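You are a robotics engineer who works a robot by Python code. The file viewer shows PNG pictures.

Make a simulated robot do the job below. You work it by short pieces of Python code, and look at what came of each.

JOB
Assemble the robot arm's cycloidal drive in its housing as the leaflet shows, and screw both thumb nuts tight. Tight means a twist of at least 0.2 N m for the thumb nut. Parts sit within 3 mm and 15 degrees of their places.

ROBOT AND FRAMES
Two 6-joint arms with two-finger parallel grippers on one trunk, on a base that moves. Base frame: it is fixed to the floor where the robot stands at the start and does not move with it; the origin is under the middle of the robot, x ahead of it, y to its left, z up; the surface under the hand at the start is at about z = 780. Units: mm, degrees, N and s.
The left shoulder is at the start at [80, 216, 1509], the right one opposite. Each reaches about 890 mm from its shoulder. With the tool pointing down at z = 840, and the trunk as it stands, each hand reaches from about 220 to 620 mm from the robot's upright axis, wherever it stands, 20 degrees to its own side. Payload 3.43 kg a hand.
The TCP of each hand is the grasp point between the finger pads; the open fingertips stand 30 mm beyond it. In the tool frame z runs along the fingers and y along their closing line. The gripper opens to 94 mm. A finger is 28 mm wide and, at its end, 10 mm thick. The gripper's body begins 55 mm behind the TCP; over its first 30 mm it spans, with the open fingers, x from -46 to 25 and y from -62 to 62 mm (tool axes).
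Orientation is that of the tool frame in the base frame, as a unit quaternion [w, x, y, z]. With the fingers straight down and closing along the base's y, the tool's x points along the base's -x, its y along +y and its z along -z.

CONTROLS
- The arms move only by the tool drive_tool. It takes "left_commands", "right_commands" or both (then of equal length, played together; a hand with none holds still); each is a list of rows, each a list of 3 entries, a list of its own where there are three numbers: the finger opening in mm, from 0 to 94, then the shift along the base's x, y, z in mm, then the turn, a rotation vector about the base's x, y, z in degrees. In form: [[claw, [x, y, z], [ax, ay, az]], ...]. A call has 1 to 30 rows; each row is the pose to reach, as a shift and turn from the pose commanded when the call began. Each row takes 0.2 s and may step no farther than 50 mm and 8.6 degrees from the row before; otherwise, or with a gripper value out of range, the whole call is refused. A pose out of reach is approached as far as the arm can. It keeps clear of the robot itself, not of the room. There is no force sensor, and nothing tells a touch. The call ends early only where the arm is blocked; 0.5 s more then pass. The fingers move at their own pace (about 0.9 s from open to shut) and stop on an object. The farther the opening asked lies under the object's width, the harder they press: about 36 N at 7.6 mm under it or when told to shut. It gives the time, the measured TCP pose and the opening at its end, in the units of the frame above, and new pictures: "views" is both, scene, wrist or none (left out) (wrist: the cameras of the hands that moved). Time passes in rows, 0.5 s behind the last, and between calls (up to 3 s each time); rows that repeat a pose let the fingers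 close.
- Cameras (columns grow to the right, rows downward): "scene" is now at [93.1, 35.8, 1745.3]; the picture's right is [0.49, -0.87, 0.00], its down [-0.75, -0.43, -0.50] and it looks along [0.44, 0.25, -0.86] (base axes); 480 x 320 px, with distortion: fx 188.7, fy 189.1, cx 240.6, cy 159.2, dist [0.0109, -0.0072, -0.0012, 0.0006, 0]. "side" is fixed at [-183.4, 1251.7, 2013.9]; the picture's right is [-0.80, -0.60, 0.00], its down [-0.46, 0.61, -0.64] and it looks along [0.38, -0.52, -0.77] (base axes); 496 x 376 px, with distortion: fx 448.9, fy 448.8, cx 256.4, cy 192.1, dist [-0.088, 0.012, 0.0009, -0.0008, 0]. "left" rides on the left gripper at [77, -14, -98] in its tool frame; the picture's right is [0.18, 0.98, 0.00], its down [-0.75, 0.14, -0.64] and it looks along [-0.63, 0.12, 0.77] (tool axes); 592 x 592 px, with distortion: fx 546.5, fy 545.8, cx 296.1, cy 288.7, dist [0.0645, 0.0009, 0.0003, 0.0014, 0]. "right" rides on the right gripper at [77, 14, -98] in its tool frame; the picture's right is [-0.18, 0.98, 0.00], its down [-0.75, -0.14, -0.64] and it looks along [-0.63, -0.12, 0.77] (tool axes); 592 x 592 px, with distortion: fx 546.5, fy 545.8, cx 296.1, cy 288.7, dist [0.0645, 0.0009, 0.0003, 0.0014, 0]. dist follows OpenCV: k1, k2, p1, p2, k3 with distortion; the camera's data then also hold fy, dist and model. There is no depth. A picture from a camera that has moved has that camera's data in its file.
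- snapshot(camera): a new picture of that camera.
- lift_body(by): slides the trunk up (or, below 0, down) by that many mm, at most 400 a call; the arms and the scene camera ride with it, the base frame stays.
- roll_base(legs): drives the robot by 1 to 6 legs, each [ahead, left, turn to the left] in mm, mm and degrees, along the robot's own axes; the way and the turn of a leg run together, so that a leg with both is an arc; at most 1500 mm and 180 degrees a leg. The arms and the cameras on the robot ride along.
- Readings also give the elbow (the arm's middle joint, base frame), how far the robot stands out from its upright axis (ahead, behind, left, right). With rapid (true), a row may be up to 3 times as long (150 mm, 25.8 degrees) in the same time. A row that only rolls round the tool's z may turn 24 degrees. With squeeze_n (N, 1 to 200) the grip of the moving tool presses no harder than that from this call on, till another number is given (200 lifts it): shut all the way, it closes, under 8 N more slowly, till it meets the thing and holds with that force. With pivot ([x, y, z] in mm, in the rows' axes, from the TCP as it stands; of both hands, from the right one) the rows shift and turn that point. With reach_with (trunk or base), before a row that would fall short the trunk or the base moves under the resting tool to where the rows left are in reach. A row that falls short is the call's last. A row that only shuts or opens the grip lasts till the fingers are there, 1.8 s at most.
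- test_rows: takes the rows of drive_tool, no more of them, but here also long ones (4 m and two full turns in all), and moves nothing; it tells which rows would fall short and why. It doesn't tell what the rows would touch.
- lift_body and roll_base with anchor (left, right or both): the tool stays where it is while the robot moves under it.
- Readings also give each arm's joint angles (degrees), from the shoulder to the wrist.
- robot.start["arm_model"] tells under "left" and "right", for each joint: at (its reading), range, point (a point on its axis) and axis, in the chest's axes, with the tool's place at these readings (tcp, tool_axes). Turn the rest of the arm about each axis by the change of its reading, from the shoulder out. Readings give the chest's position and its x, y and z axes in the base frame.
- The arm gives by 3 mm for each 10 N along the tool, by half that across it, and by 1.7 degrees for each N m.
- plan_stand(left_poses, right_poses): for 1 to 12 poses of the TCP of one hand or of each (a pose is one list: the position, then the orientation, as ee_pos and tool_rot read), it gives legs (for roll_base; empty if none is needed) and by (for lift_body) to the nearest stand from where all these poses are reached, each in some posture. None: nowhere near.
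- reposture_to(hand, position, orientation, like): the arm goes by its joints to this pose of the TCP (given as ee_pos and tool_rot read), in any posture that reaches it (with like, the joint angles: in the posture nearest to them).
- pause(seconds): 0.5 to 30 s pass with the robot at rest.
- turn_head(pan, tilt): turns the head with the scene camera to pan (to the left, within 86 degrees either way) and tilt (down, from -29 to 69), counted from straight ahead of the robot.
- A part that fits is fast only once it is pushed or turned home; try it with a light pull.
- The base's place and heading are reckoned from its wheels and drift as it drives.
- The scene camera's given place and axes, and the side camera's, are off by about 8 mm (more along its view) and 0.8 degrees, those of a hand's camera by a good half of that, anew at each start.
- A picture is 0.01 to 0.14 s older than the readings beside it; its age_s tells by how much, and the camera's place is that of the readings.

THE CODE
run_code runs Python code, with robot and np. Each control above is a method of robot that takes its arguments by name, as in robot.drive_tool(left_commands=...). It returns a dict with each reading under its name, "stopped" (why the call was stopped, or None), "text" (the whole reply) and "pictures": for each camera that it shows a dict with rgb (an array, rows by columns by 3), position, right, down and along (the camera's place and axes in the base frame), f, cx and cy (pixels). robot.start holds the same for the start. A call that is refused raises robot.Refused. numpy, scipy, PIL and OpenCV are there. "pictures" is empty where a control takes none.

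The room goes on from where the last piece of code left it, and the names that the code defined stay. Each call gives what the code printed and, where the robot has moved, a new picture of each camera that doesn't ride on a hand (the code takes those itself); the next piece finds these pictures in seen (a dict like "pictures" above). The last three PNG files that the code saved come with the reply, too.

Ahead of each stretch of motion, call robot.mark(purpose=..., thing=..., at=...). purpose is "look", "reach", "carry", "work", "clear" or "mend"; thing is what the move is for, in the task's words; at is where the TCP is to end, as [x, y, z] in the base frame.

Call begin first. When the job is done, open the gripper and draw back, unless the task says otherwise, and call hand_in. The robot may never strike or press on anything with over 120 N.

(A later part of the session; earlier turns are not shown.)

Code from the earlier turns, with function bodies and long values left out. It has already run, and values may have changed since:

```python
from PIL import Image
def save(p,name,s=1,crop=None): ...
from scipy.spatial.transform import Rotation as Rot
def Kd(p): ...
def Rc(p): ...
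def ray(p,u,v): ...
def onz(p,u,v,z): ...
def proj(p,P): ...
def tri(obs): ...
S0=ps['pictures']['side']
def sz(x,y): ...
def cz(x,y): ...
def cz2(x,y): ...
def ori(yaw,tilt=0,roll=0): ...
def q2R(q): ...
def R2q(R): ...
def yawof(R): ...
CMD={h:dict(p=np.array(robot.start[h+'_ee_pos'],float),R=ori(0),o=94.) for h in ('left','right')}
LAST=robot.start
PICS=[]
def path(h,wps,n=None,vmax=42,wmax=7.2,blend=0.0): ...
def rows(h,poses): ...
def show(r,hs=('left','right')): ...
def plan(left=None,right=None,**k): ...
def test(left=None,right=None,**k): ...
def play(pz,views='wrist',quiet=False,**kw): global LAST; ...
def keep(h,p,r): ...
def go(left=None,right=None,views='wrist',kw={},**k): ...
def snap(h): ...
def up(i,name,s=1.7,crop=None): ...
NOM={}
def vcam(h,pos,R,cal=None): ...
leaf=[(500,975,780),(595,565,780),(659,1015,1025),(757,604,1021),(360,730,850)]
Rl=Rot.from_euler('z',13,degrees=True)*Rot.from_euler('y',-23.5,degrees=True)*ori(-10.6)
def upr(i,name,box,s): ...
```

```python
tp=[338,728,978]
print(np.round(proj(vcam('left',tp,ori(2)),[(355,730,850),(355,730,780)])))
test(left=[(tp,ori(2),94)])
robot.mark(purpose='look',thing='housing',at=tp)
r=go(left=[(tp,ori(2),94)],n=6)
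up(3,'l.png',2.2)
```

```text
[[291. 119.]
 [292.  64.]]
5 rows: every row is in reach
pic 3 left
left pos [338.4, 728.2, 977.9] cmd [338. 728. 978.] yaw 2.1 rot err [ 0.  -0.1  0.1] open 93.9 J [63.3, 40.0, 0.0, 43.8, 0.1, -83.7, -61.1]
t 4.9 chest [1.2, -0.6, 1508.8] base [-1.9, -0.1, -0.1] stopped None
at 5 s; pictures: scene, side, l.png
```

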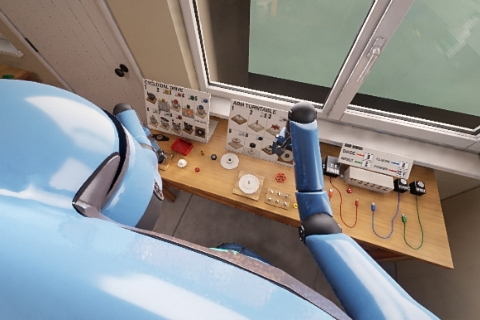

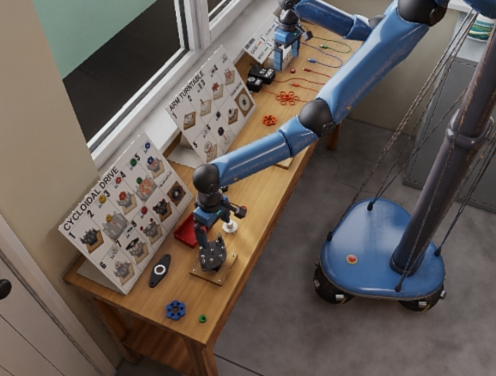

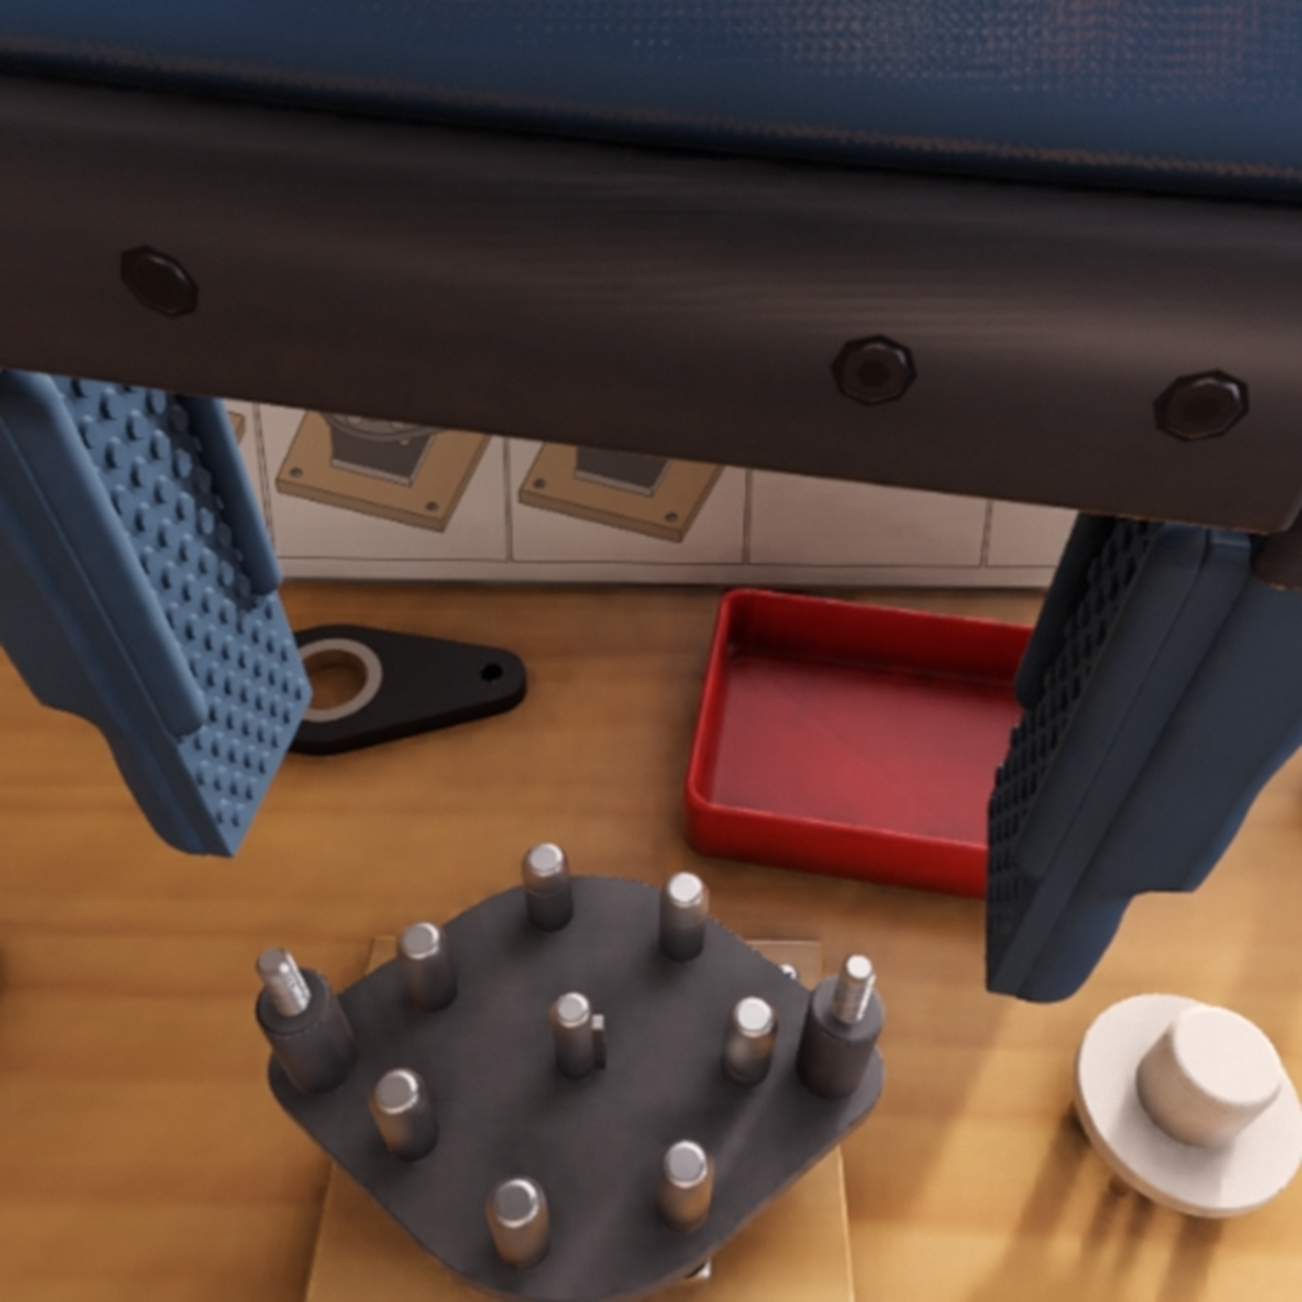

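```python
from PIL import ImageDraw
def zoom(i,name,box,s,marks=None,grid=10,gam=1.0,lines=None):
    """raw orientation crop with pixel grid ticks (coordinates = pixel centres)"""
    a=PICS[i]['rgb'] if isinstance(i,int) else i['rgb']
    if gam!=1: a=(255*(a/255.)**gam).astype(np.uint8)
    im=Image.fromarray(a).crop(box); im=im.resize((int(im.width*s),int(im.height*s)),Image.BICUBIC)
    d=ImageDraw.Draw(im)
    f=lambda u,v:((u-box[0]+.5)*s,(v-box[1]+.5)*s)
    if grid:
        for u in range((box[0]//grid+1)*grid,box[2],grid):
            x=f(u,0)[0]; d.line([x,0,x,6],fill='cyan'); d.text((x-8,8),str(u),fill='cyan')
        for v in range((box[1]//grid+1)*grid,box[3],grid):
            y=f(0,v)[1]; d.line([0,y,6,y],fill='cyan'); d.text((8,y-5),str(v),fill='cyan')
    if marks is not None:
        for u,v in marks:
            x,y=f(u,v); d.line([x-4,y,x+4,y],fill='lime'); d.line([x,y-4,x,y+4],fill='lime')
    if lines is not None:
        for k,L in enumerate(lines):
            col='lime'
            if isinstance(L,tuple): L,col=L
            d.line([f(u,v) for u,v in L],fill=col)
    im.save(name)
zoom(3,'a.png',(180,0,480,220),5,grid=20)
zoom(3,'b.png',(300,90,360,150),16)
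```

```text
at 5 s; pictures: a.png, b.png
```

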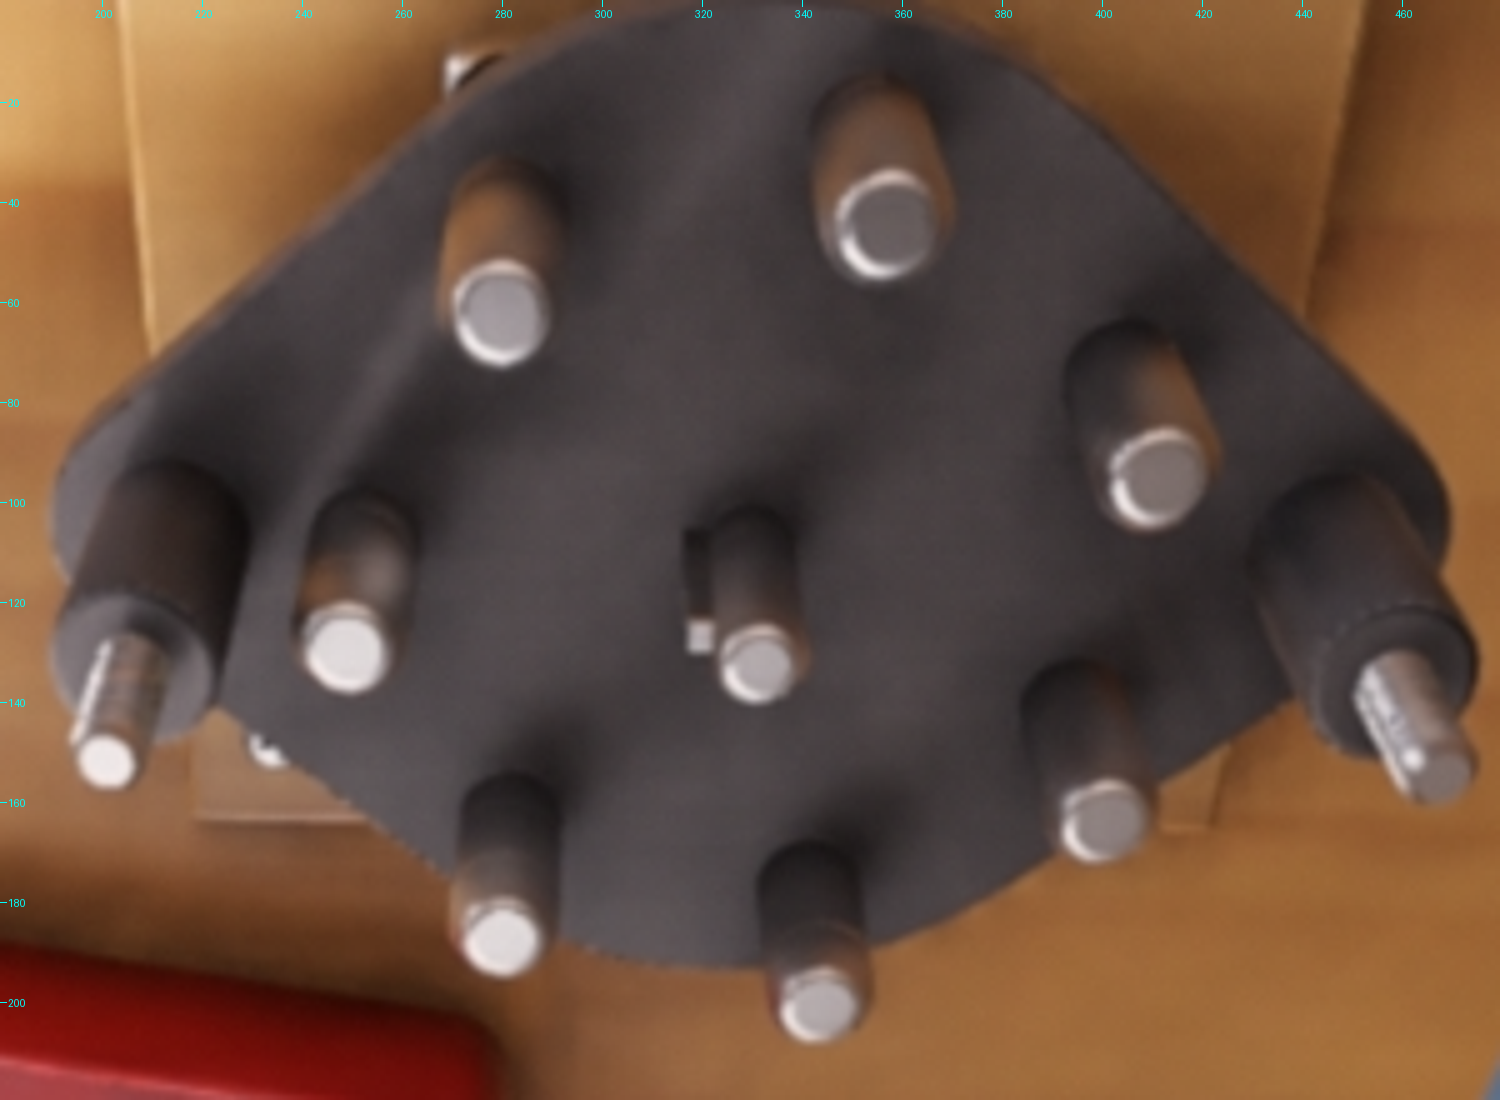

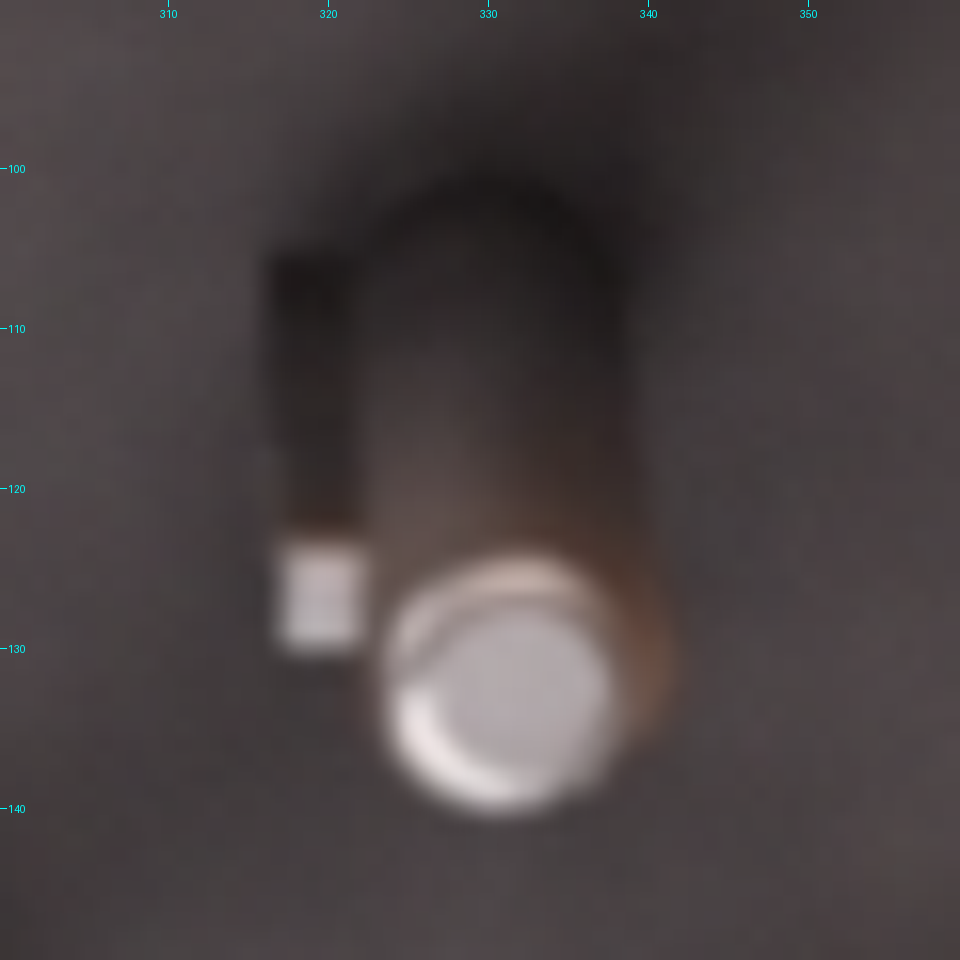

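```python
np.set_printoptions(precision=2,suppress=True)
P3=PICS[3]
pins3=[(248.8,130.3),(279.8,187.8),(343.5,201),(400.5,164),(411.5,94.5),(357.5,44.7),(279.7,62)]
for z in (850,860,870):
    X=np.array([onz(P3,*uv,z) for uv in pins3]);c=X.mean(0)
    print(z,c,np.linalg.norm(X-c,axis=1),np.degrees(np.arctan2(*(X-c)[:,[1,0]].T)),'shaft',onz(P3,331.6,132.6,z))
print(P3['position'],P3['ee'])
zoom(S0,'a.png',(185,215,250,290),14)
print('leaf bottom',onz(P3,591-300/2.2,591-577/2.2,780),onz(P3,591-1040/2.2,591-588/2.2,780))
print('cover hole',onz(P3,591-492/2.2,591-672/2.2,786),'bearing',onz(P3,591-325/2.2,591-680/2.2,786))
print('hub top',onz(P3,591-1228/2.2,591-1052/2.2,825))
print('tray corner',tri([(P3,591-735/2.2,591-592/2.2),(PICS[2],591-712/2.2,591-1268/2.2)]))
```

```text
850 [354.94 748.72 850.  ] [35.77 36.08 35.82 35.73 35.91 35.89 35.89] [ -77.46  -26.49   24.69   76.36  128.19  178.88 -129.74] shaft [355.75 749.1  850.  ]
860 [350.74 747.06 860.  ] [34.19 34.49 34.24 34.15 34.33 34.31 34.31] [ -77.46  -26.49   24.69   76.36  128.19  178.88 -129.74] shaft [351.52 747.42 860.  ]
870 [346.54 745.41 870.  ] [32.61 32.89 32.66 32.57 32.74 32.72 32.73] [ -77.46  -26.49   24.69   76.36  128.19  178.88 -129.74] shaft [347.29 745.75 870.  ]
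[ 259.8  711.2 1076.6] [338.4 728.2 977.9]
leaf bottom [515.3  891.85 780.  ] [565.97 645.35 780.  ]
cover hole [484.69 813.24 786.  ] bearing [470.13 862.73 786.  ]
hub top [388.93 614.9  825.  ]
tray corner (array([540.27, 747.68, 781.35]), [array([2.9, 0.5]), array([-3. , -0.7])])
at 5 s; pictures: a.png
```

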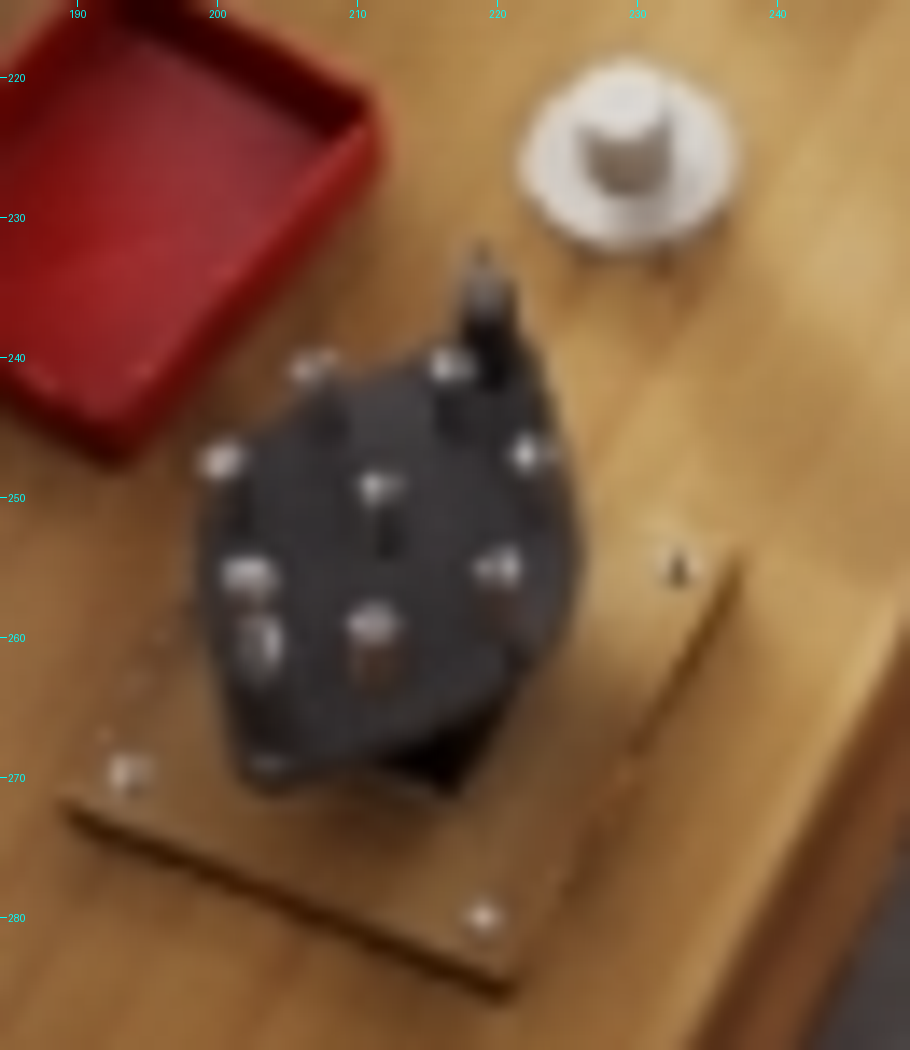

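```python
X=np.array([onz(S0,*uv,865) for uv in [(216.7,240.8),(207,240.8),(200.3,247.3),(202.3,255.7),(211,259),(220.3,255),(222.5,247)]]);print(X.mean(0),np.linalg.norm(X-X.mean(0),axis=1))
print('base',[onz(S0,*uv,z) for uv,z in [((318,262),200),((327,288),60),((335,225),200),((355,203),200),((335,280),200),((410,298),200)]])
zoom(0,'a.png',(40,120,200,380),5,grid=20,gam=0.55)
zoom(0,'b.png',(430,180,592,440),5,grid=20,gam=0.7)
zoom(2,'c.png',(220,150,440,410),5,grid=20,gam=0.5)
```

```text
[367.07 741.21 865.  ] [33.94 34.5  35.05 34.52 34.16 34.34 34.09]
base [array([240.32, 201.55, 200.  ]), array([160.42, 218.92,  60.  ]), array([284.81, -31.1 , 200.  ]), array([ 272.32, -215.45,  200.  ]), array([127.43, 236.36, 200.  ]), array([-191.17,  115.81,  200.  ])]
at 5 s; pictures: a.png, b.png, c.png
```

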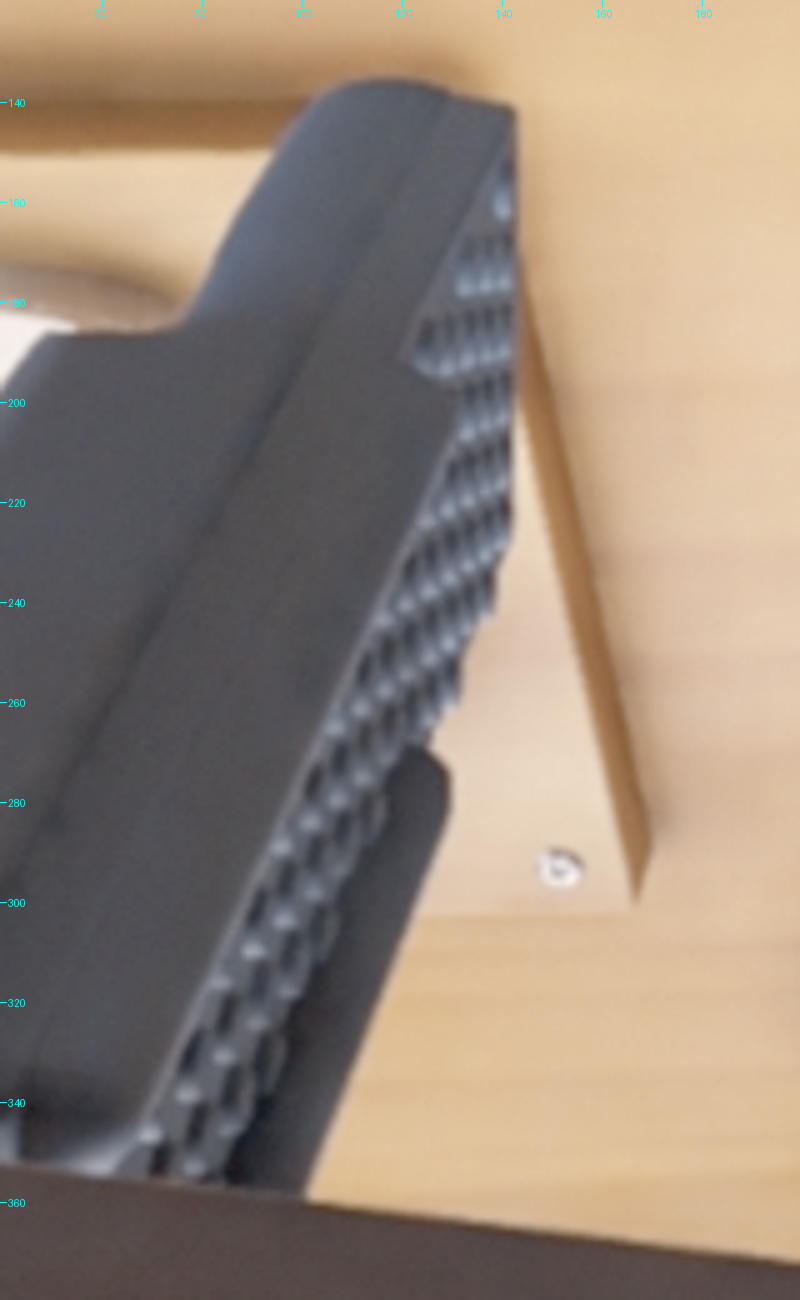

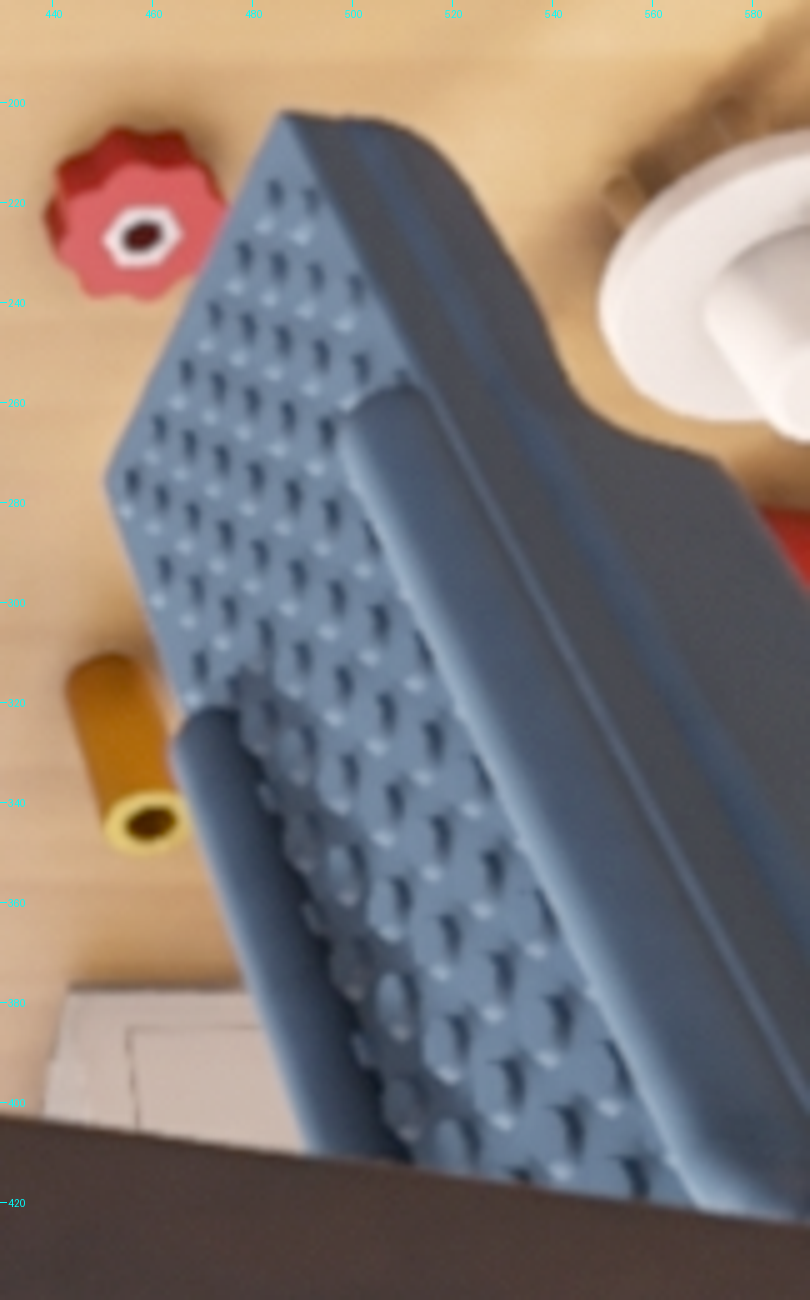

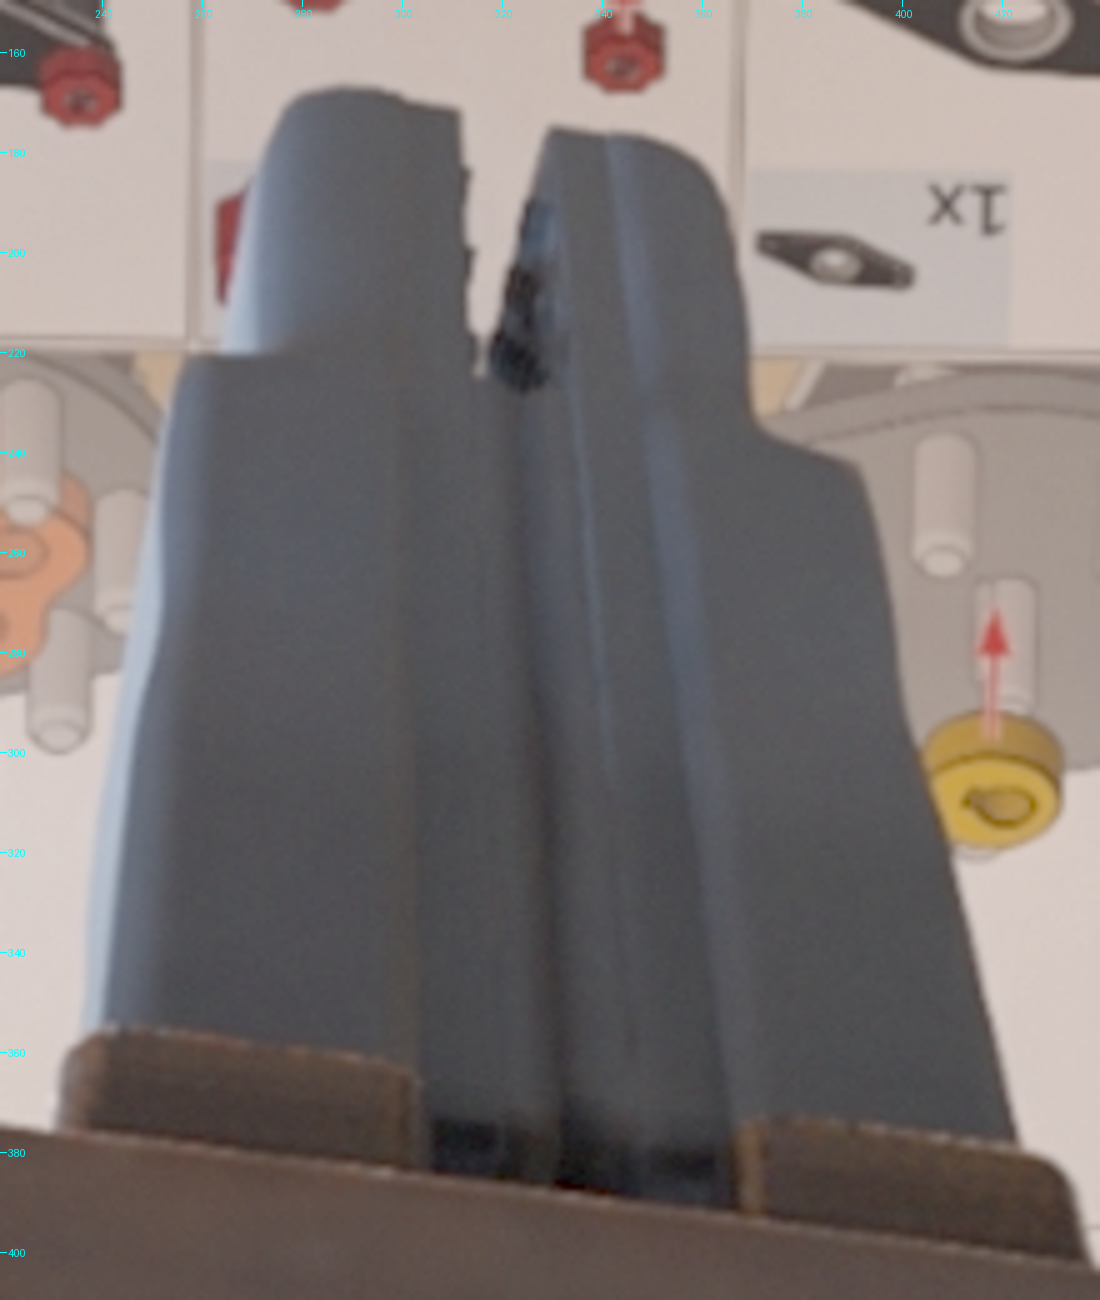

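```python
zoom(1,'a.png',(0,160,160,430),5,grid=20,gam=0.7)
zoom(1,'b.png',(460,90,592,370),5,grid=20,gam=0.7)
zoom(3,'c.png',(100,120,180,290),8,grid=10,gam=0.5)
for h in NOM:
    c=vcam(h,[0,0,0],Rot.identity())
    print(h,proj(c,[(13,-48,30),(-13,-48,30),(13,48,30),(-13,48,30),(13,-2.5,30),(13,2.5,30)]))
```

```text
left [[110.25 128.92]
 [113.61 218.25]
 [482.07 193.18]
 [446.16 269.42]
 [294.1  161.64]
 [313.29 164.95]]
right [[110.27 192.61]
 [145.96 268.77]
 [482.31 128.16]
 [478.74 217.68]
 [278.67 164.35]
 [297.86 161.04]]
at 5 s; pictures: a.png, b.png, c.png
```

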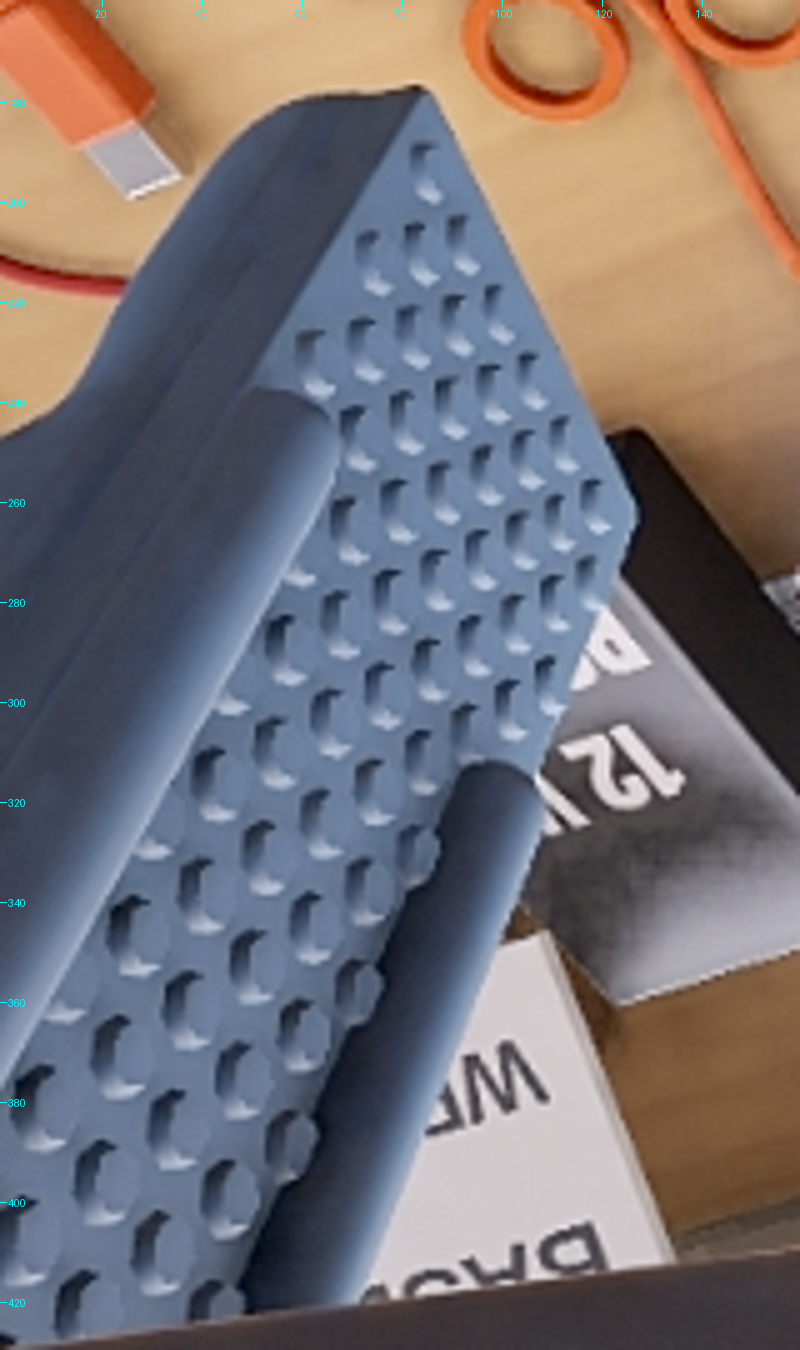

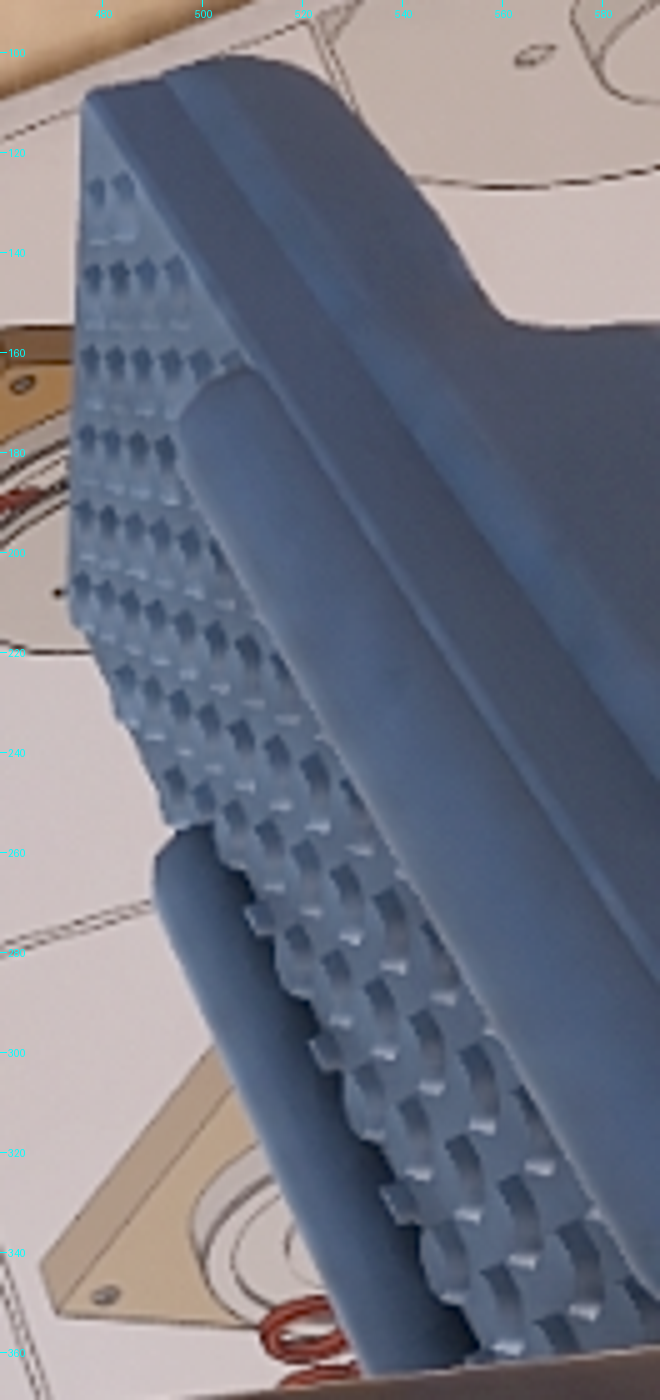

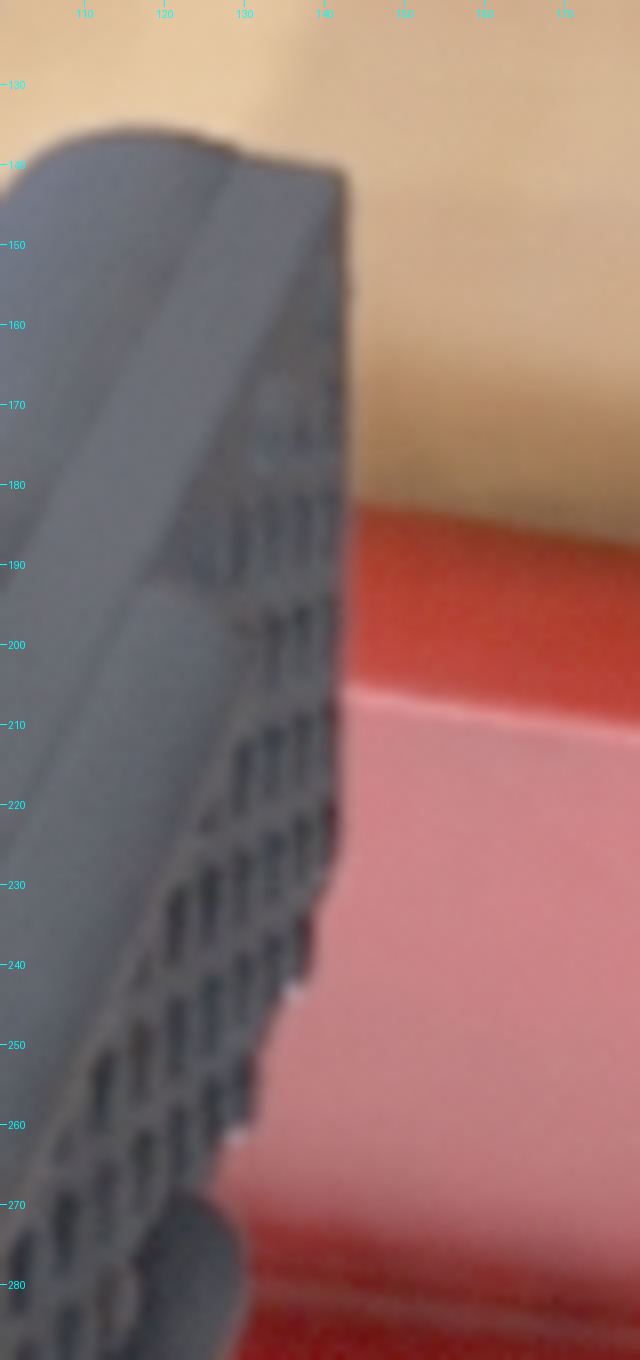

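```python
from scipy.optimize import least_squares
def mkcal(h,x):
    return dict(t=NOM[h]['t']+x[:3],R=Rot.from_rotvec(x[3:6],degrees=True).as_matrix()@NOM[h]['R'])
FOBS={'left':[(93.9,-1,1,142.6,140.6,.6),(93.9,-1,-1,141.9,227,1.5),(93.9,1,1,486.3,201.6,.6),(93.9,1,-1,450.3,275.5,.8),(2.9,-1,1,311.2,171.4,.7),(2.9,1,1,329.4,174.7,.7)],
      'right':[(94.1,-1,1,84.2,176.3,.6),(94.1,-1,-1,127,262,.8),(94.1,1,1,476.2,107.2,.6),(94.1,1,-1,473.2,214,1.2)]}
def fres(h,cal,w,dl,zt):
    c=vcam(h,[0,0,0],Rot.identity(),{h:cal}); out=[]
    for o,sy,sx,u,v,s in FOBS[h]:
        out+=list((proj(c,[sx*w,sy*(o/2+dl),zt])[0]-[u,v])/s)
    return out
def prior(h,x):
    a=NOM[h]['R'][:,2]; al=x[:3]@a
    return list((x[:3]-al*a)/3)+[al/7]+list(x[3:6]/0.4)
def res(x):
    out=[]
    for k,h in enumerate(('left','right')):
        out+=fres(h,mkcal(h,x[6*k:6*k+6]),*x[12:15])+prior(h,x[6*k:6*k+6])
    return np.array(out+[(x[14]-30)/0.5])
s=least_squares(res,np.r_[np.zeros(12),13,1,30]);print(s.x);print(res(s.x));print(np.sqrt(np.diag(np.linalg.inv(s.jac.T@s.jac))))
XC={'left':s.x[:6],'right':s.x[6:12]};CAL={h:mkcal(h,XC[h]) for h in XC}
def cam(i,use='cmd'):
    p=PICS[i]; c=vcam(p['hand'],p['cp'] if use=='cmd' else p['ee'],p['cR'] if use=='cmd' else p['eR'],CAL); c['rgb']=p['rgb']; return c
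for z in (860,870):
    X=np.array([onz(cam(3),*uv,z) for uv in pins3]);c=X.mean(0)
    print(z,c,np.linalg.norm(X-c,axis=1))
print('orange',onz(cam(1),457/1.5,98/1.5,790))
```

```text
[ 7.29 -5.28 -8.03  0.36 -0.16 -0.14 -6.38  3.12  3.64  0.25  0.06 -0.1
 13.93  1.11 30.04]
[-0.08  0.34  0.1   0.45  0.1  -0.67 -0.61  1.05  0.2  -0.25  0.12 -0.42
  0.03 -1.31  0.23 -1.63  0.9  -0.4  -0.34 -0.03 -0.45 -0.17  1.    0.32
  1.13 -0.25 -2.97 -0.77  1.29 -0.43  0.92  0.62  0.15 -0.24  0.07]
[0.91 0.85 0.86 0.27 0.35 0.17 0.83 0.94 0.78 0.32 0.35 0.17 0.11 0.14
 0.49]
860 [348.76 741.04 860.  ] [35.34 35.71 35.36 35.21 35.49 35.48 35.41]
870 [344.55 739.47 870.  ] [33.77 34.12 33.78 33.64 33.91 33.89 33.83]
orange [593.61  83.45 790.  ]
at 5 s; pictures: none, as the robot has not moved
```

```python
def roll(legs,**k):
    global LAST
    b0=np.array(LAST['robot x, y, heading'],float)
    r=robot.roll_base(legs=legs,**k); LAST=r
    b1=np.array(r['robot x, y, heading'],float)
    D=Rot.from_euler('z',b1[2]-b0[2],degrees=True)
    for h in CMD:
        CMD[h]['p']=D.apply(CMD[h]['p']-[b0[0],b0[1],0])+[b1[0],b1[1],0]; CMD[h]['R']=D*CMD[h]['R']
    show(r); return r
def lift(by):
    global LAST
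    z0=LAST['chest position'][2]
    r=robot.lift_body(by=by); LAST=r
    for h in CMD: CMD[h]['p']=CMD[h]['p']+[0,0,r['chest position'][2]-z0]
    show(r); return r
robot.mark(purpose='reach',thing='yellow cam and far thumb nut',at=[480,-43,815])
r=roll([[25,0,12.6]])
save(r['pictures']['scene'],'c.png',5,(270,140,430,260))
```

```text
left pos [195.2, 788.7, 978.5] cmd [197.68 786.11 978.  ] yaw 14.8 rot err [ 0.01 -0.11  0.22] open 93.9 J [63.3, 40.0, 0.0, 43.8, 0.1, -83.7, -61.1]
right pos [516.8, 203.7, 1126.3] cmd [ 520.63  201.79 1126.9 ] yaw 12.6 rot err [0.   0.   0.03] open 94.1 J [-34.3, 34.2, 0.0, 80.9, 0.0, -115.1, 34.4]
t 6.7 chest [26.1, 5.0, 1509.0] base [24.8, 1.4, 12.5] stopped None
at 7 s; pictures: scene, side, c.png
```

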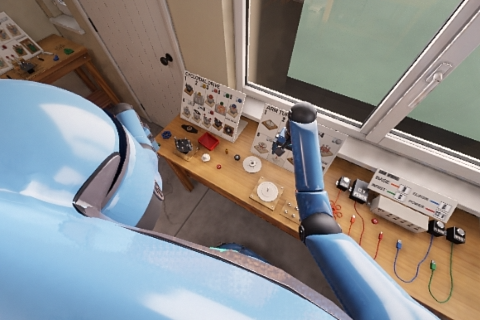

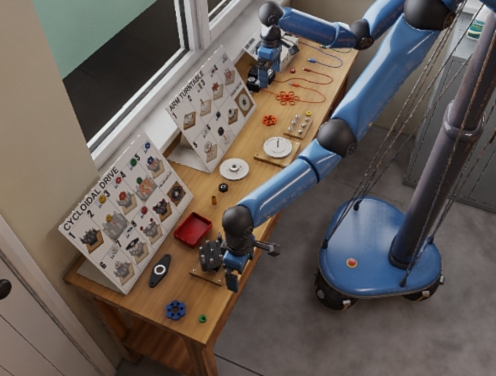

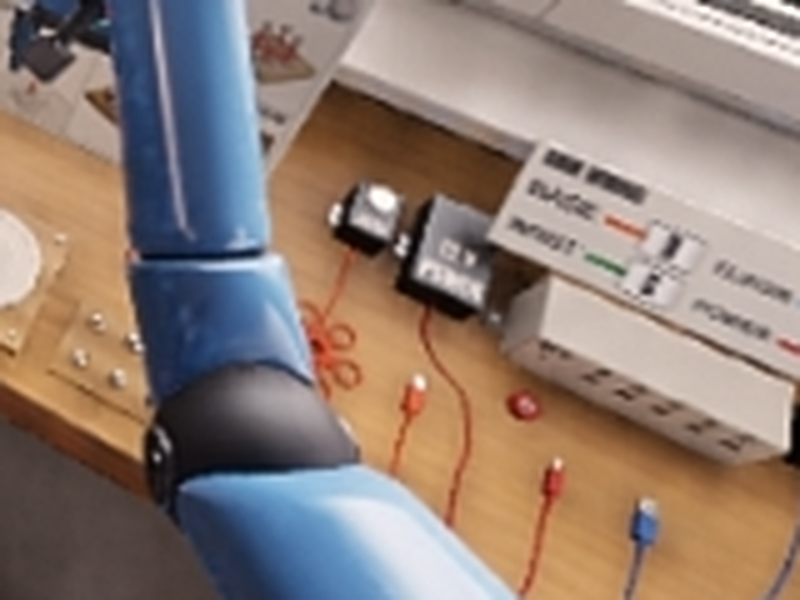

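```python
for h in CMD: CMD[h]['p']=np.array(LAST[h+'_ee_pos'])
def roll(legs,**k):
    global LAST
    hd=lambda r:np.degrees(np.arctan2(r['chest axes'][0][1],r['chest axes'][0][0]))
    c0=np.array(LAST['chest position']);h0=hd(LAST)
    r=robot.roll_base(legs=legs,**k); LAST=r
    D=Rot.from_euler('z',hd(r)-h0,degrees=True)
    for h in CMD:
        CMD[h]['p']=0.5*(D.apply(CMD[h]['p']-c0)+r['chest position'])+0.5*np.array(r[h+'_ee_pos']); CMD[h]['R']=D*CMD[h]['R']
    show(r); return r
print(LAST['chest axes'])
C1=seen['scene'];S1=seen['side']
f=lambda x,y:(270+x/5-.5,140+y/5-.5)
print('nut2',onz(C1,*f(524,404),790),'box bottom',onz(C1,*f(502,352),780),onz(C1,*f(738,464),780),'box top',onz(C1,*f(552,277),840))
zoom(S1,'a.png',(250,30,350,150),10,grid=10)
```

```text
[[0.9759, 0.2182, -0.0008], [-0.2182, 0.9759, -0.0013], [0.0004, 0.0015, 1.0]]
nut2 [ 703.42 -286.89  790.  ] box bottom [ 745.17 -252.84  780.  ] [ 792.64 -466.41  780.  ] box top [ 811.39 -238.92  840.  ]
at 7 s; pictures: a.png
```

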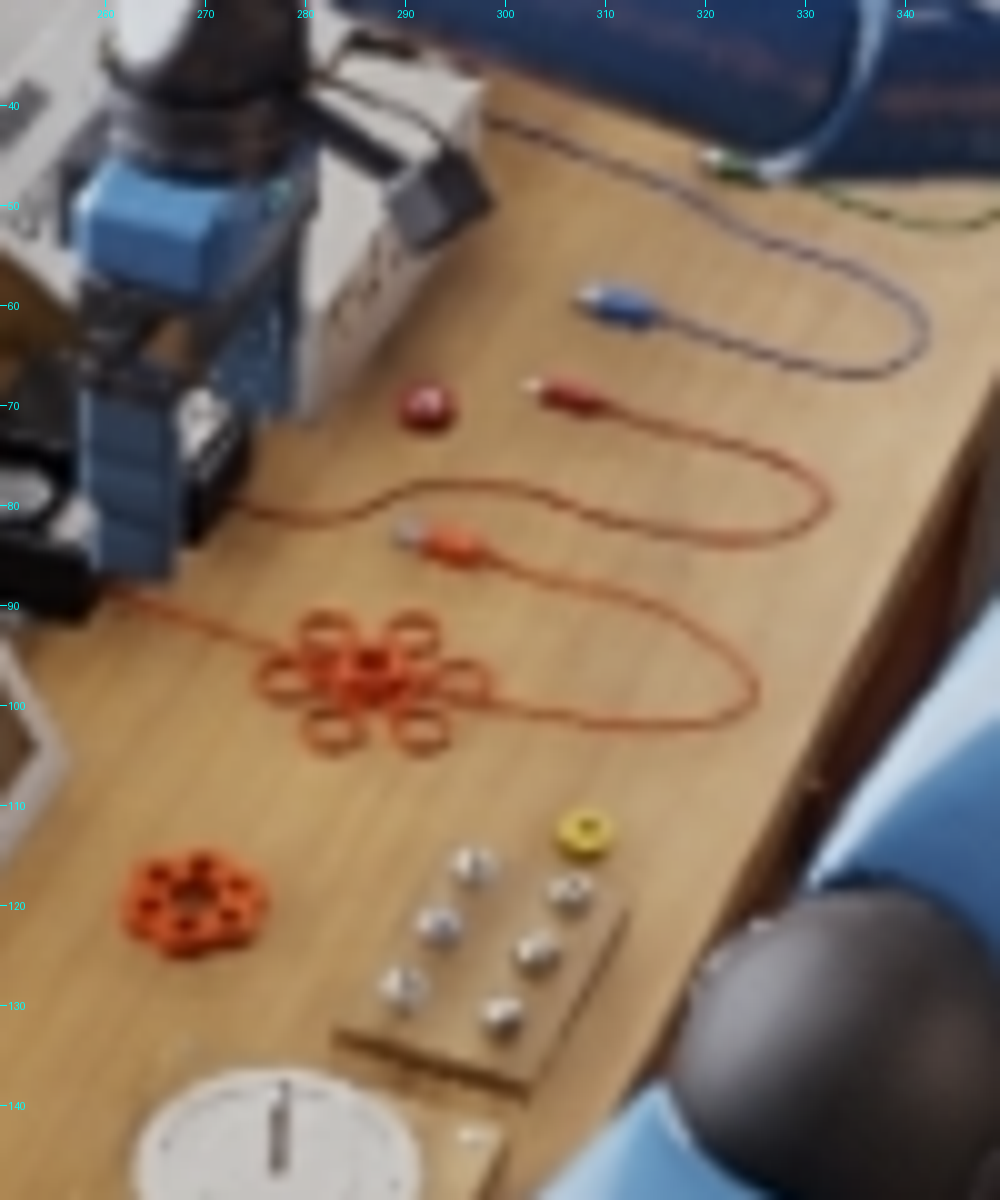

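```python
o=onz(S1,268.5,119.3,790);d=np.array([593.6,83.5,790])-o
print(o,'yellow',onz(S1,308,112.3,790)+d,'nut2',onz(S1,292.5,69.5,792)+d,'tray corner',onz(S1,312,120,788)+d)
LT=[470,-45,1075];RT=[690,-275,1075]
test(left=[([330,420,1050],ori(10),70),(LT,ori(2),50)],right=[(RT,ori(23),55)])
```

```text
[625.71  83.66 790.  ] yellow [486.87 -52.76 790.  ] nut2 [ 708.88 -268.69  792.  ] tray corner [448.33 -23.17 788.  ]
23 rows: left hand would fall short: row 10, 11, 12, 13, 14, 15, 16, 17, 18, 19, 20, 21, 22 (row 10: joint 5 at its end (1 is at the shoulder); short by 20.0 mm and 0.0 degrees; no clear posture reaches the last pose from here; with reach_with the robot looks for a place from which the rows are in reach)
right hand would fall short: row 2, 3, 4, 5, 6, 7, 8, 9, 10, 11, 12, 13, 14, 15 (row 2: joint 5 at its end (1 is at the shoulder); short by 24.0 mm and 1.0 degrees; another posture of the arm reaches the last pose; with reach_with the robot looks for a place from which the rows are in reach)
at 7 s; pictures: scene, side
```

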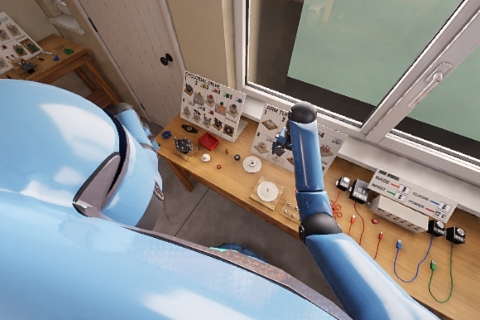

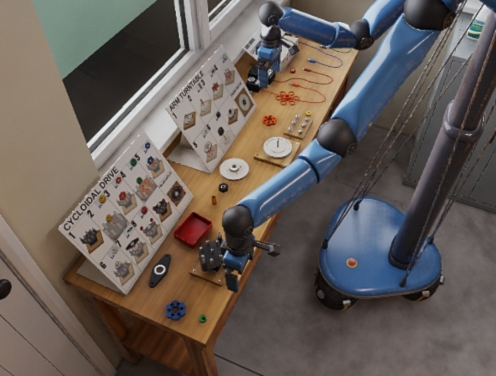

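```python
LT=[476,-50,1030];RT=[697,-272,1040]
WL=[([380,420,1015],ori(12),70),(LT,ori(12.5),50)];WR=[([640,-20,1065],ori(12.5),75),(RT,ori(12.5),55)]
test(left=WL,right=WR)
```

```text
23 rows: every row is in reach
at 7 s; pictures: scene, side
```

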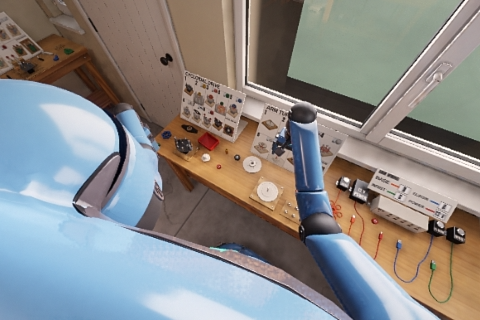

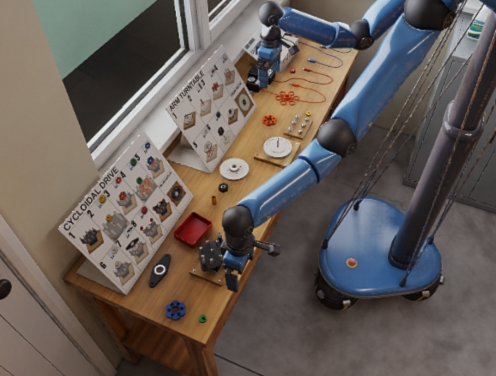

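```python
robot.mark(purpose='reach',thing='yellow cam (left hand) and far thumb nut (right hand)',at=LT)
r=go(left=WL,right=WR)
up(4,'l.png',1.6);up(5,'r.png',1.6)
```

```text
pic 4 right
pic 5 left
left pos [476.7, -51.5, 1030.6] cmd [ 476.  -50. 1030.] yaw 12.6 rot err [0.   0.   0.13] open 50.2 J [-46.5, 25.4, 0.0, 78.3, -0.1, -103.6, 46.4]
right pos [697.2, -270.9, 1040.0] cmd [ 697. -272. 1040.] yaw 12.4 rot err [-0.13  0.1  -0.1 ] open 54.8 J [21.0, 34.2, 0.0, 65.4, 0.0, -99.7, -20.8]
t 12.9 chest [24.8, 2.5, 1508.1] base [24.8, 1.2, 12.5] stopped None
at 13 s; pictures: scene, side, l.png, r.png
```

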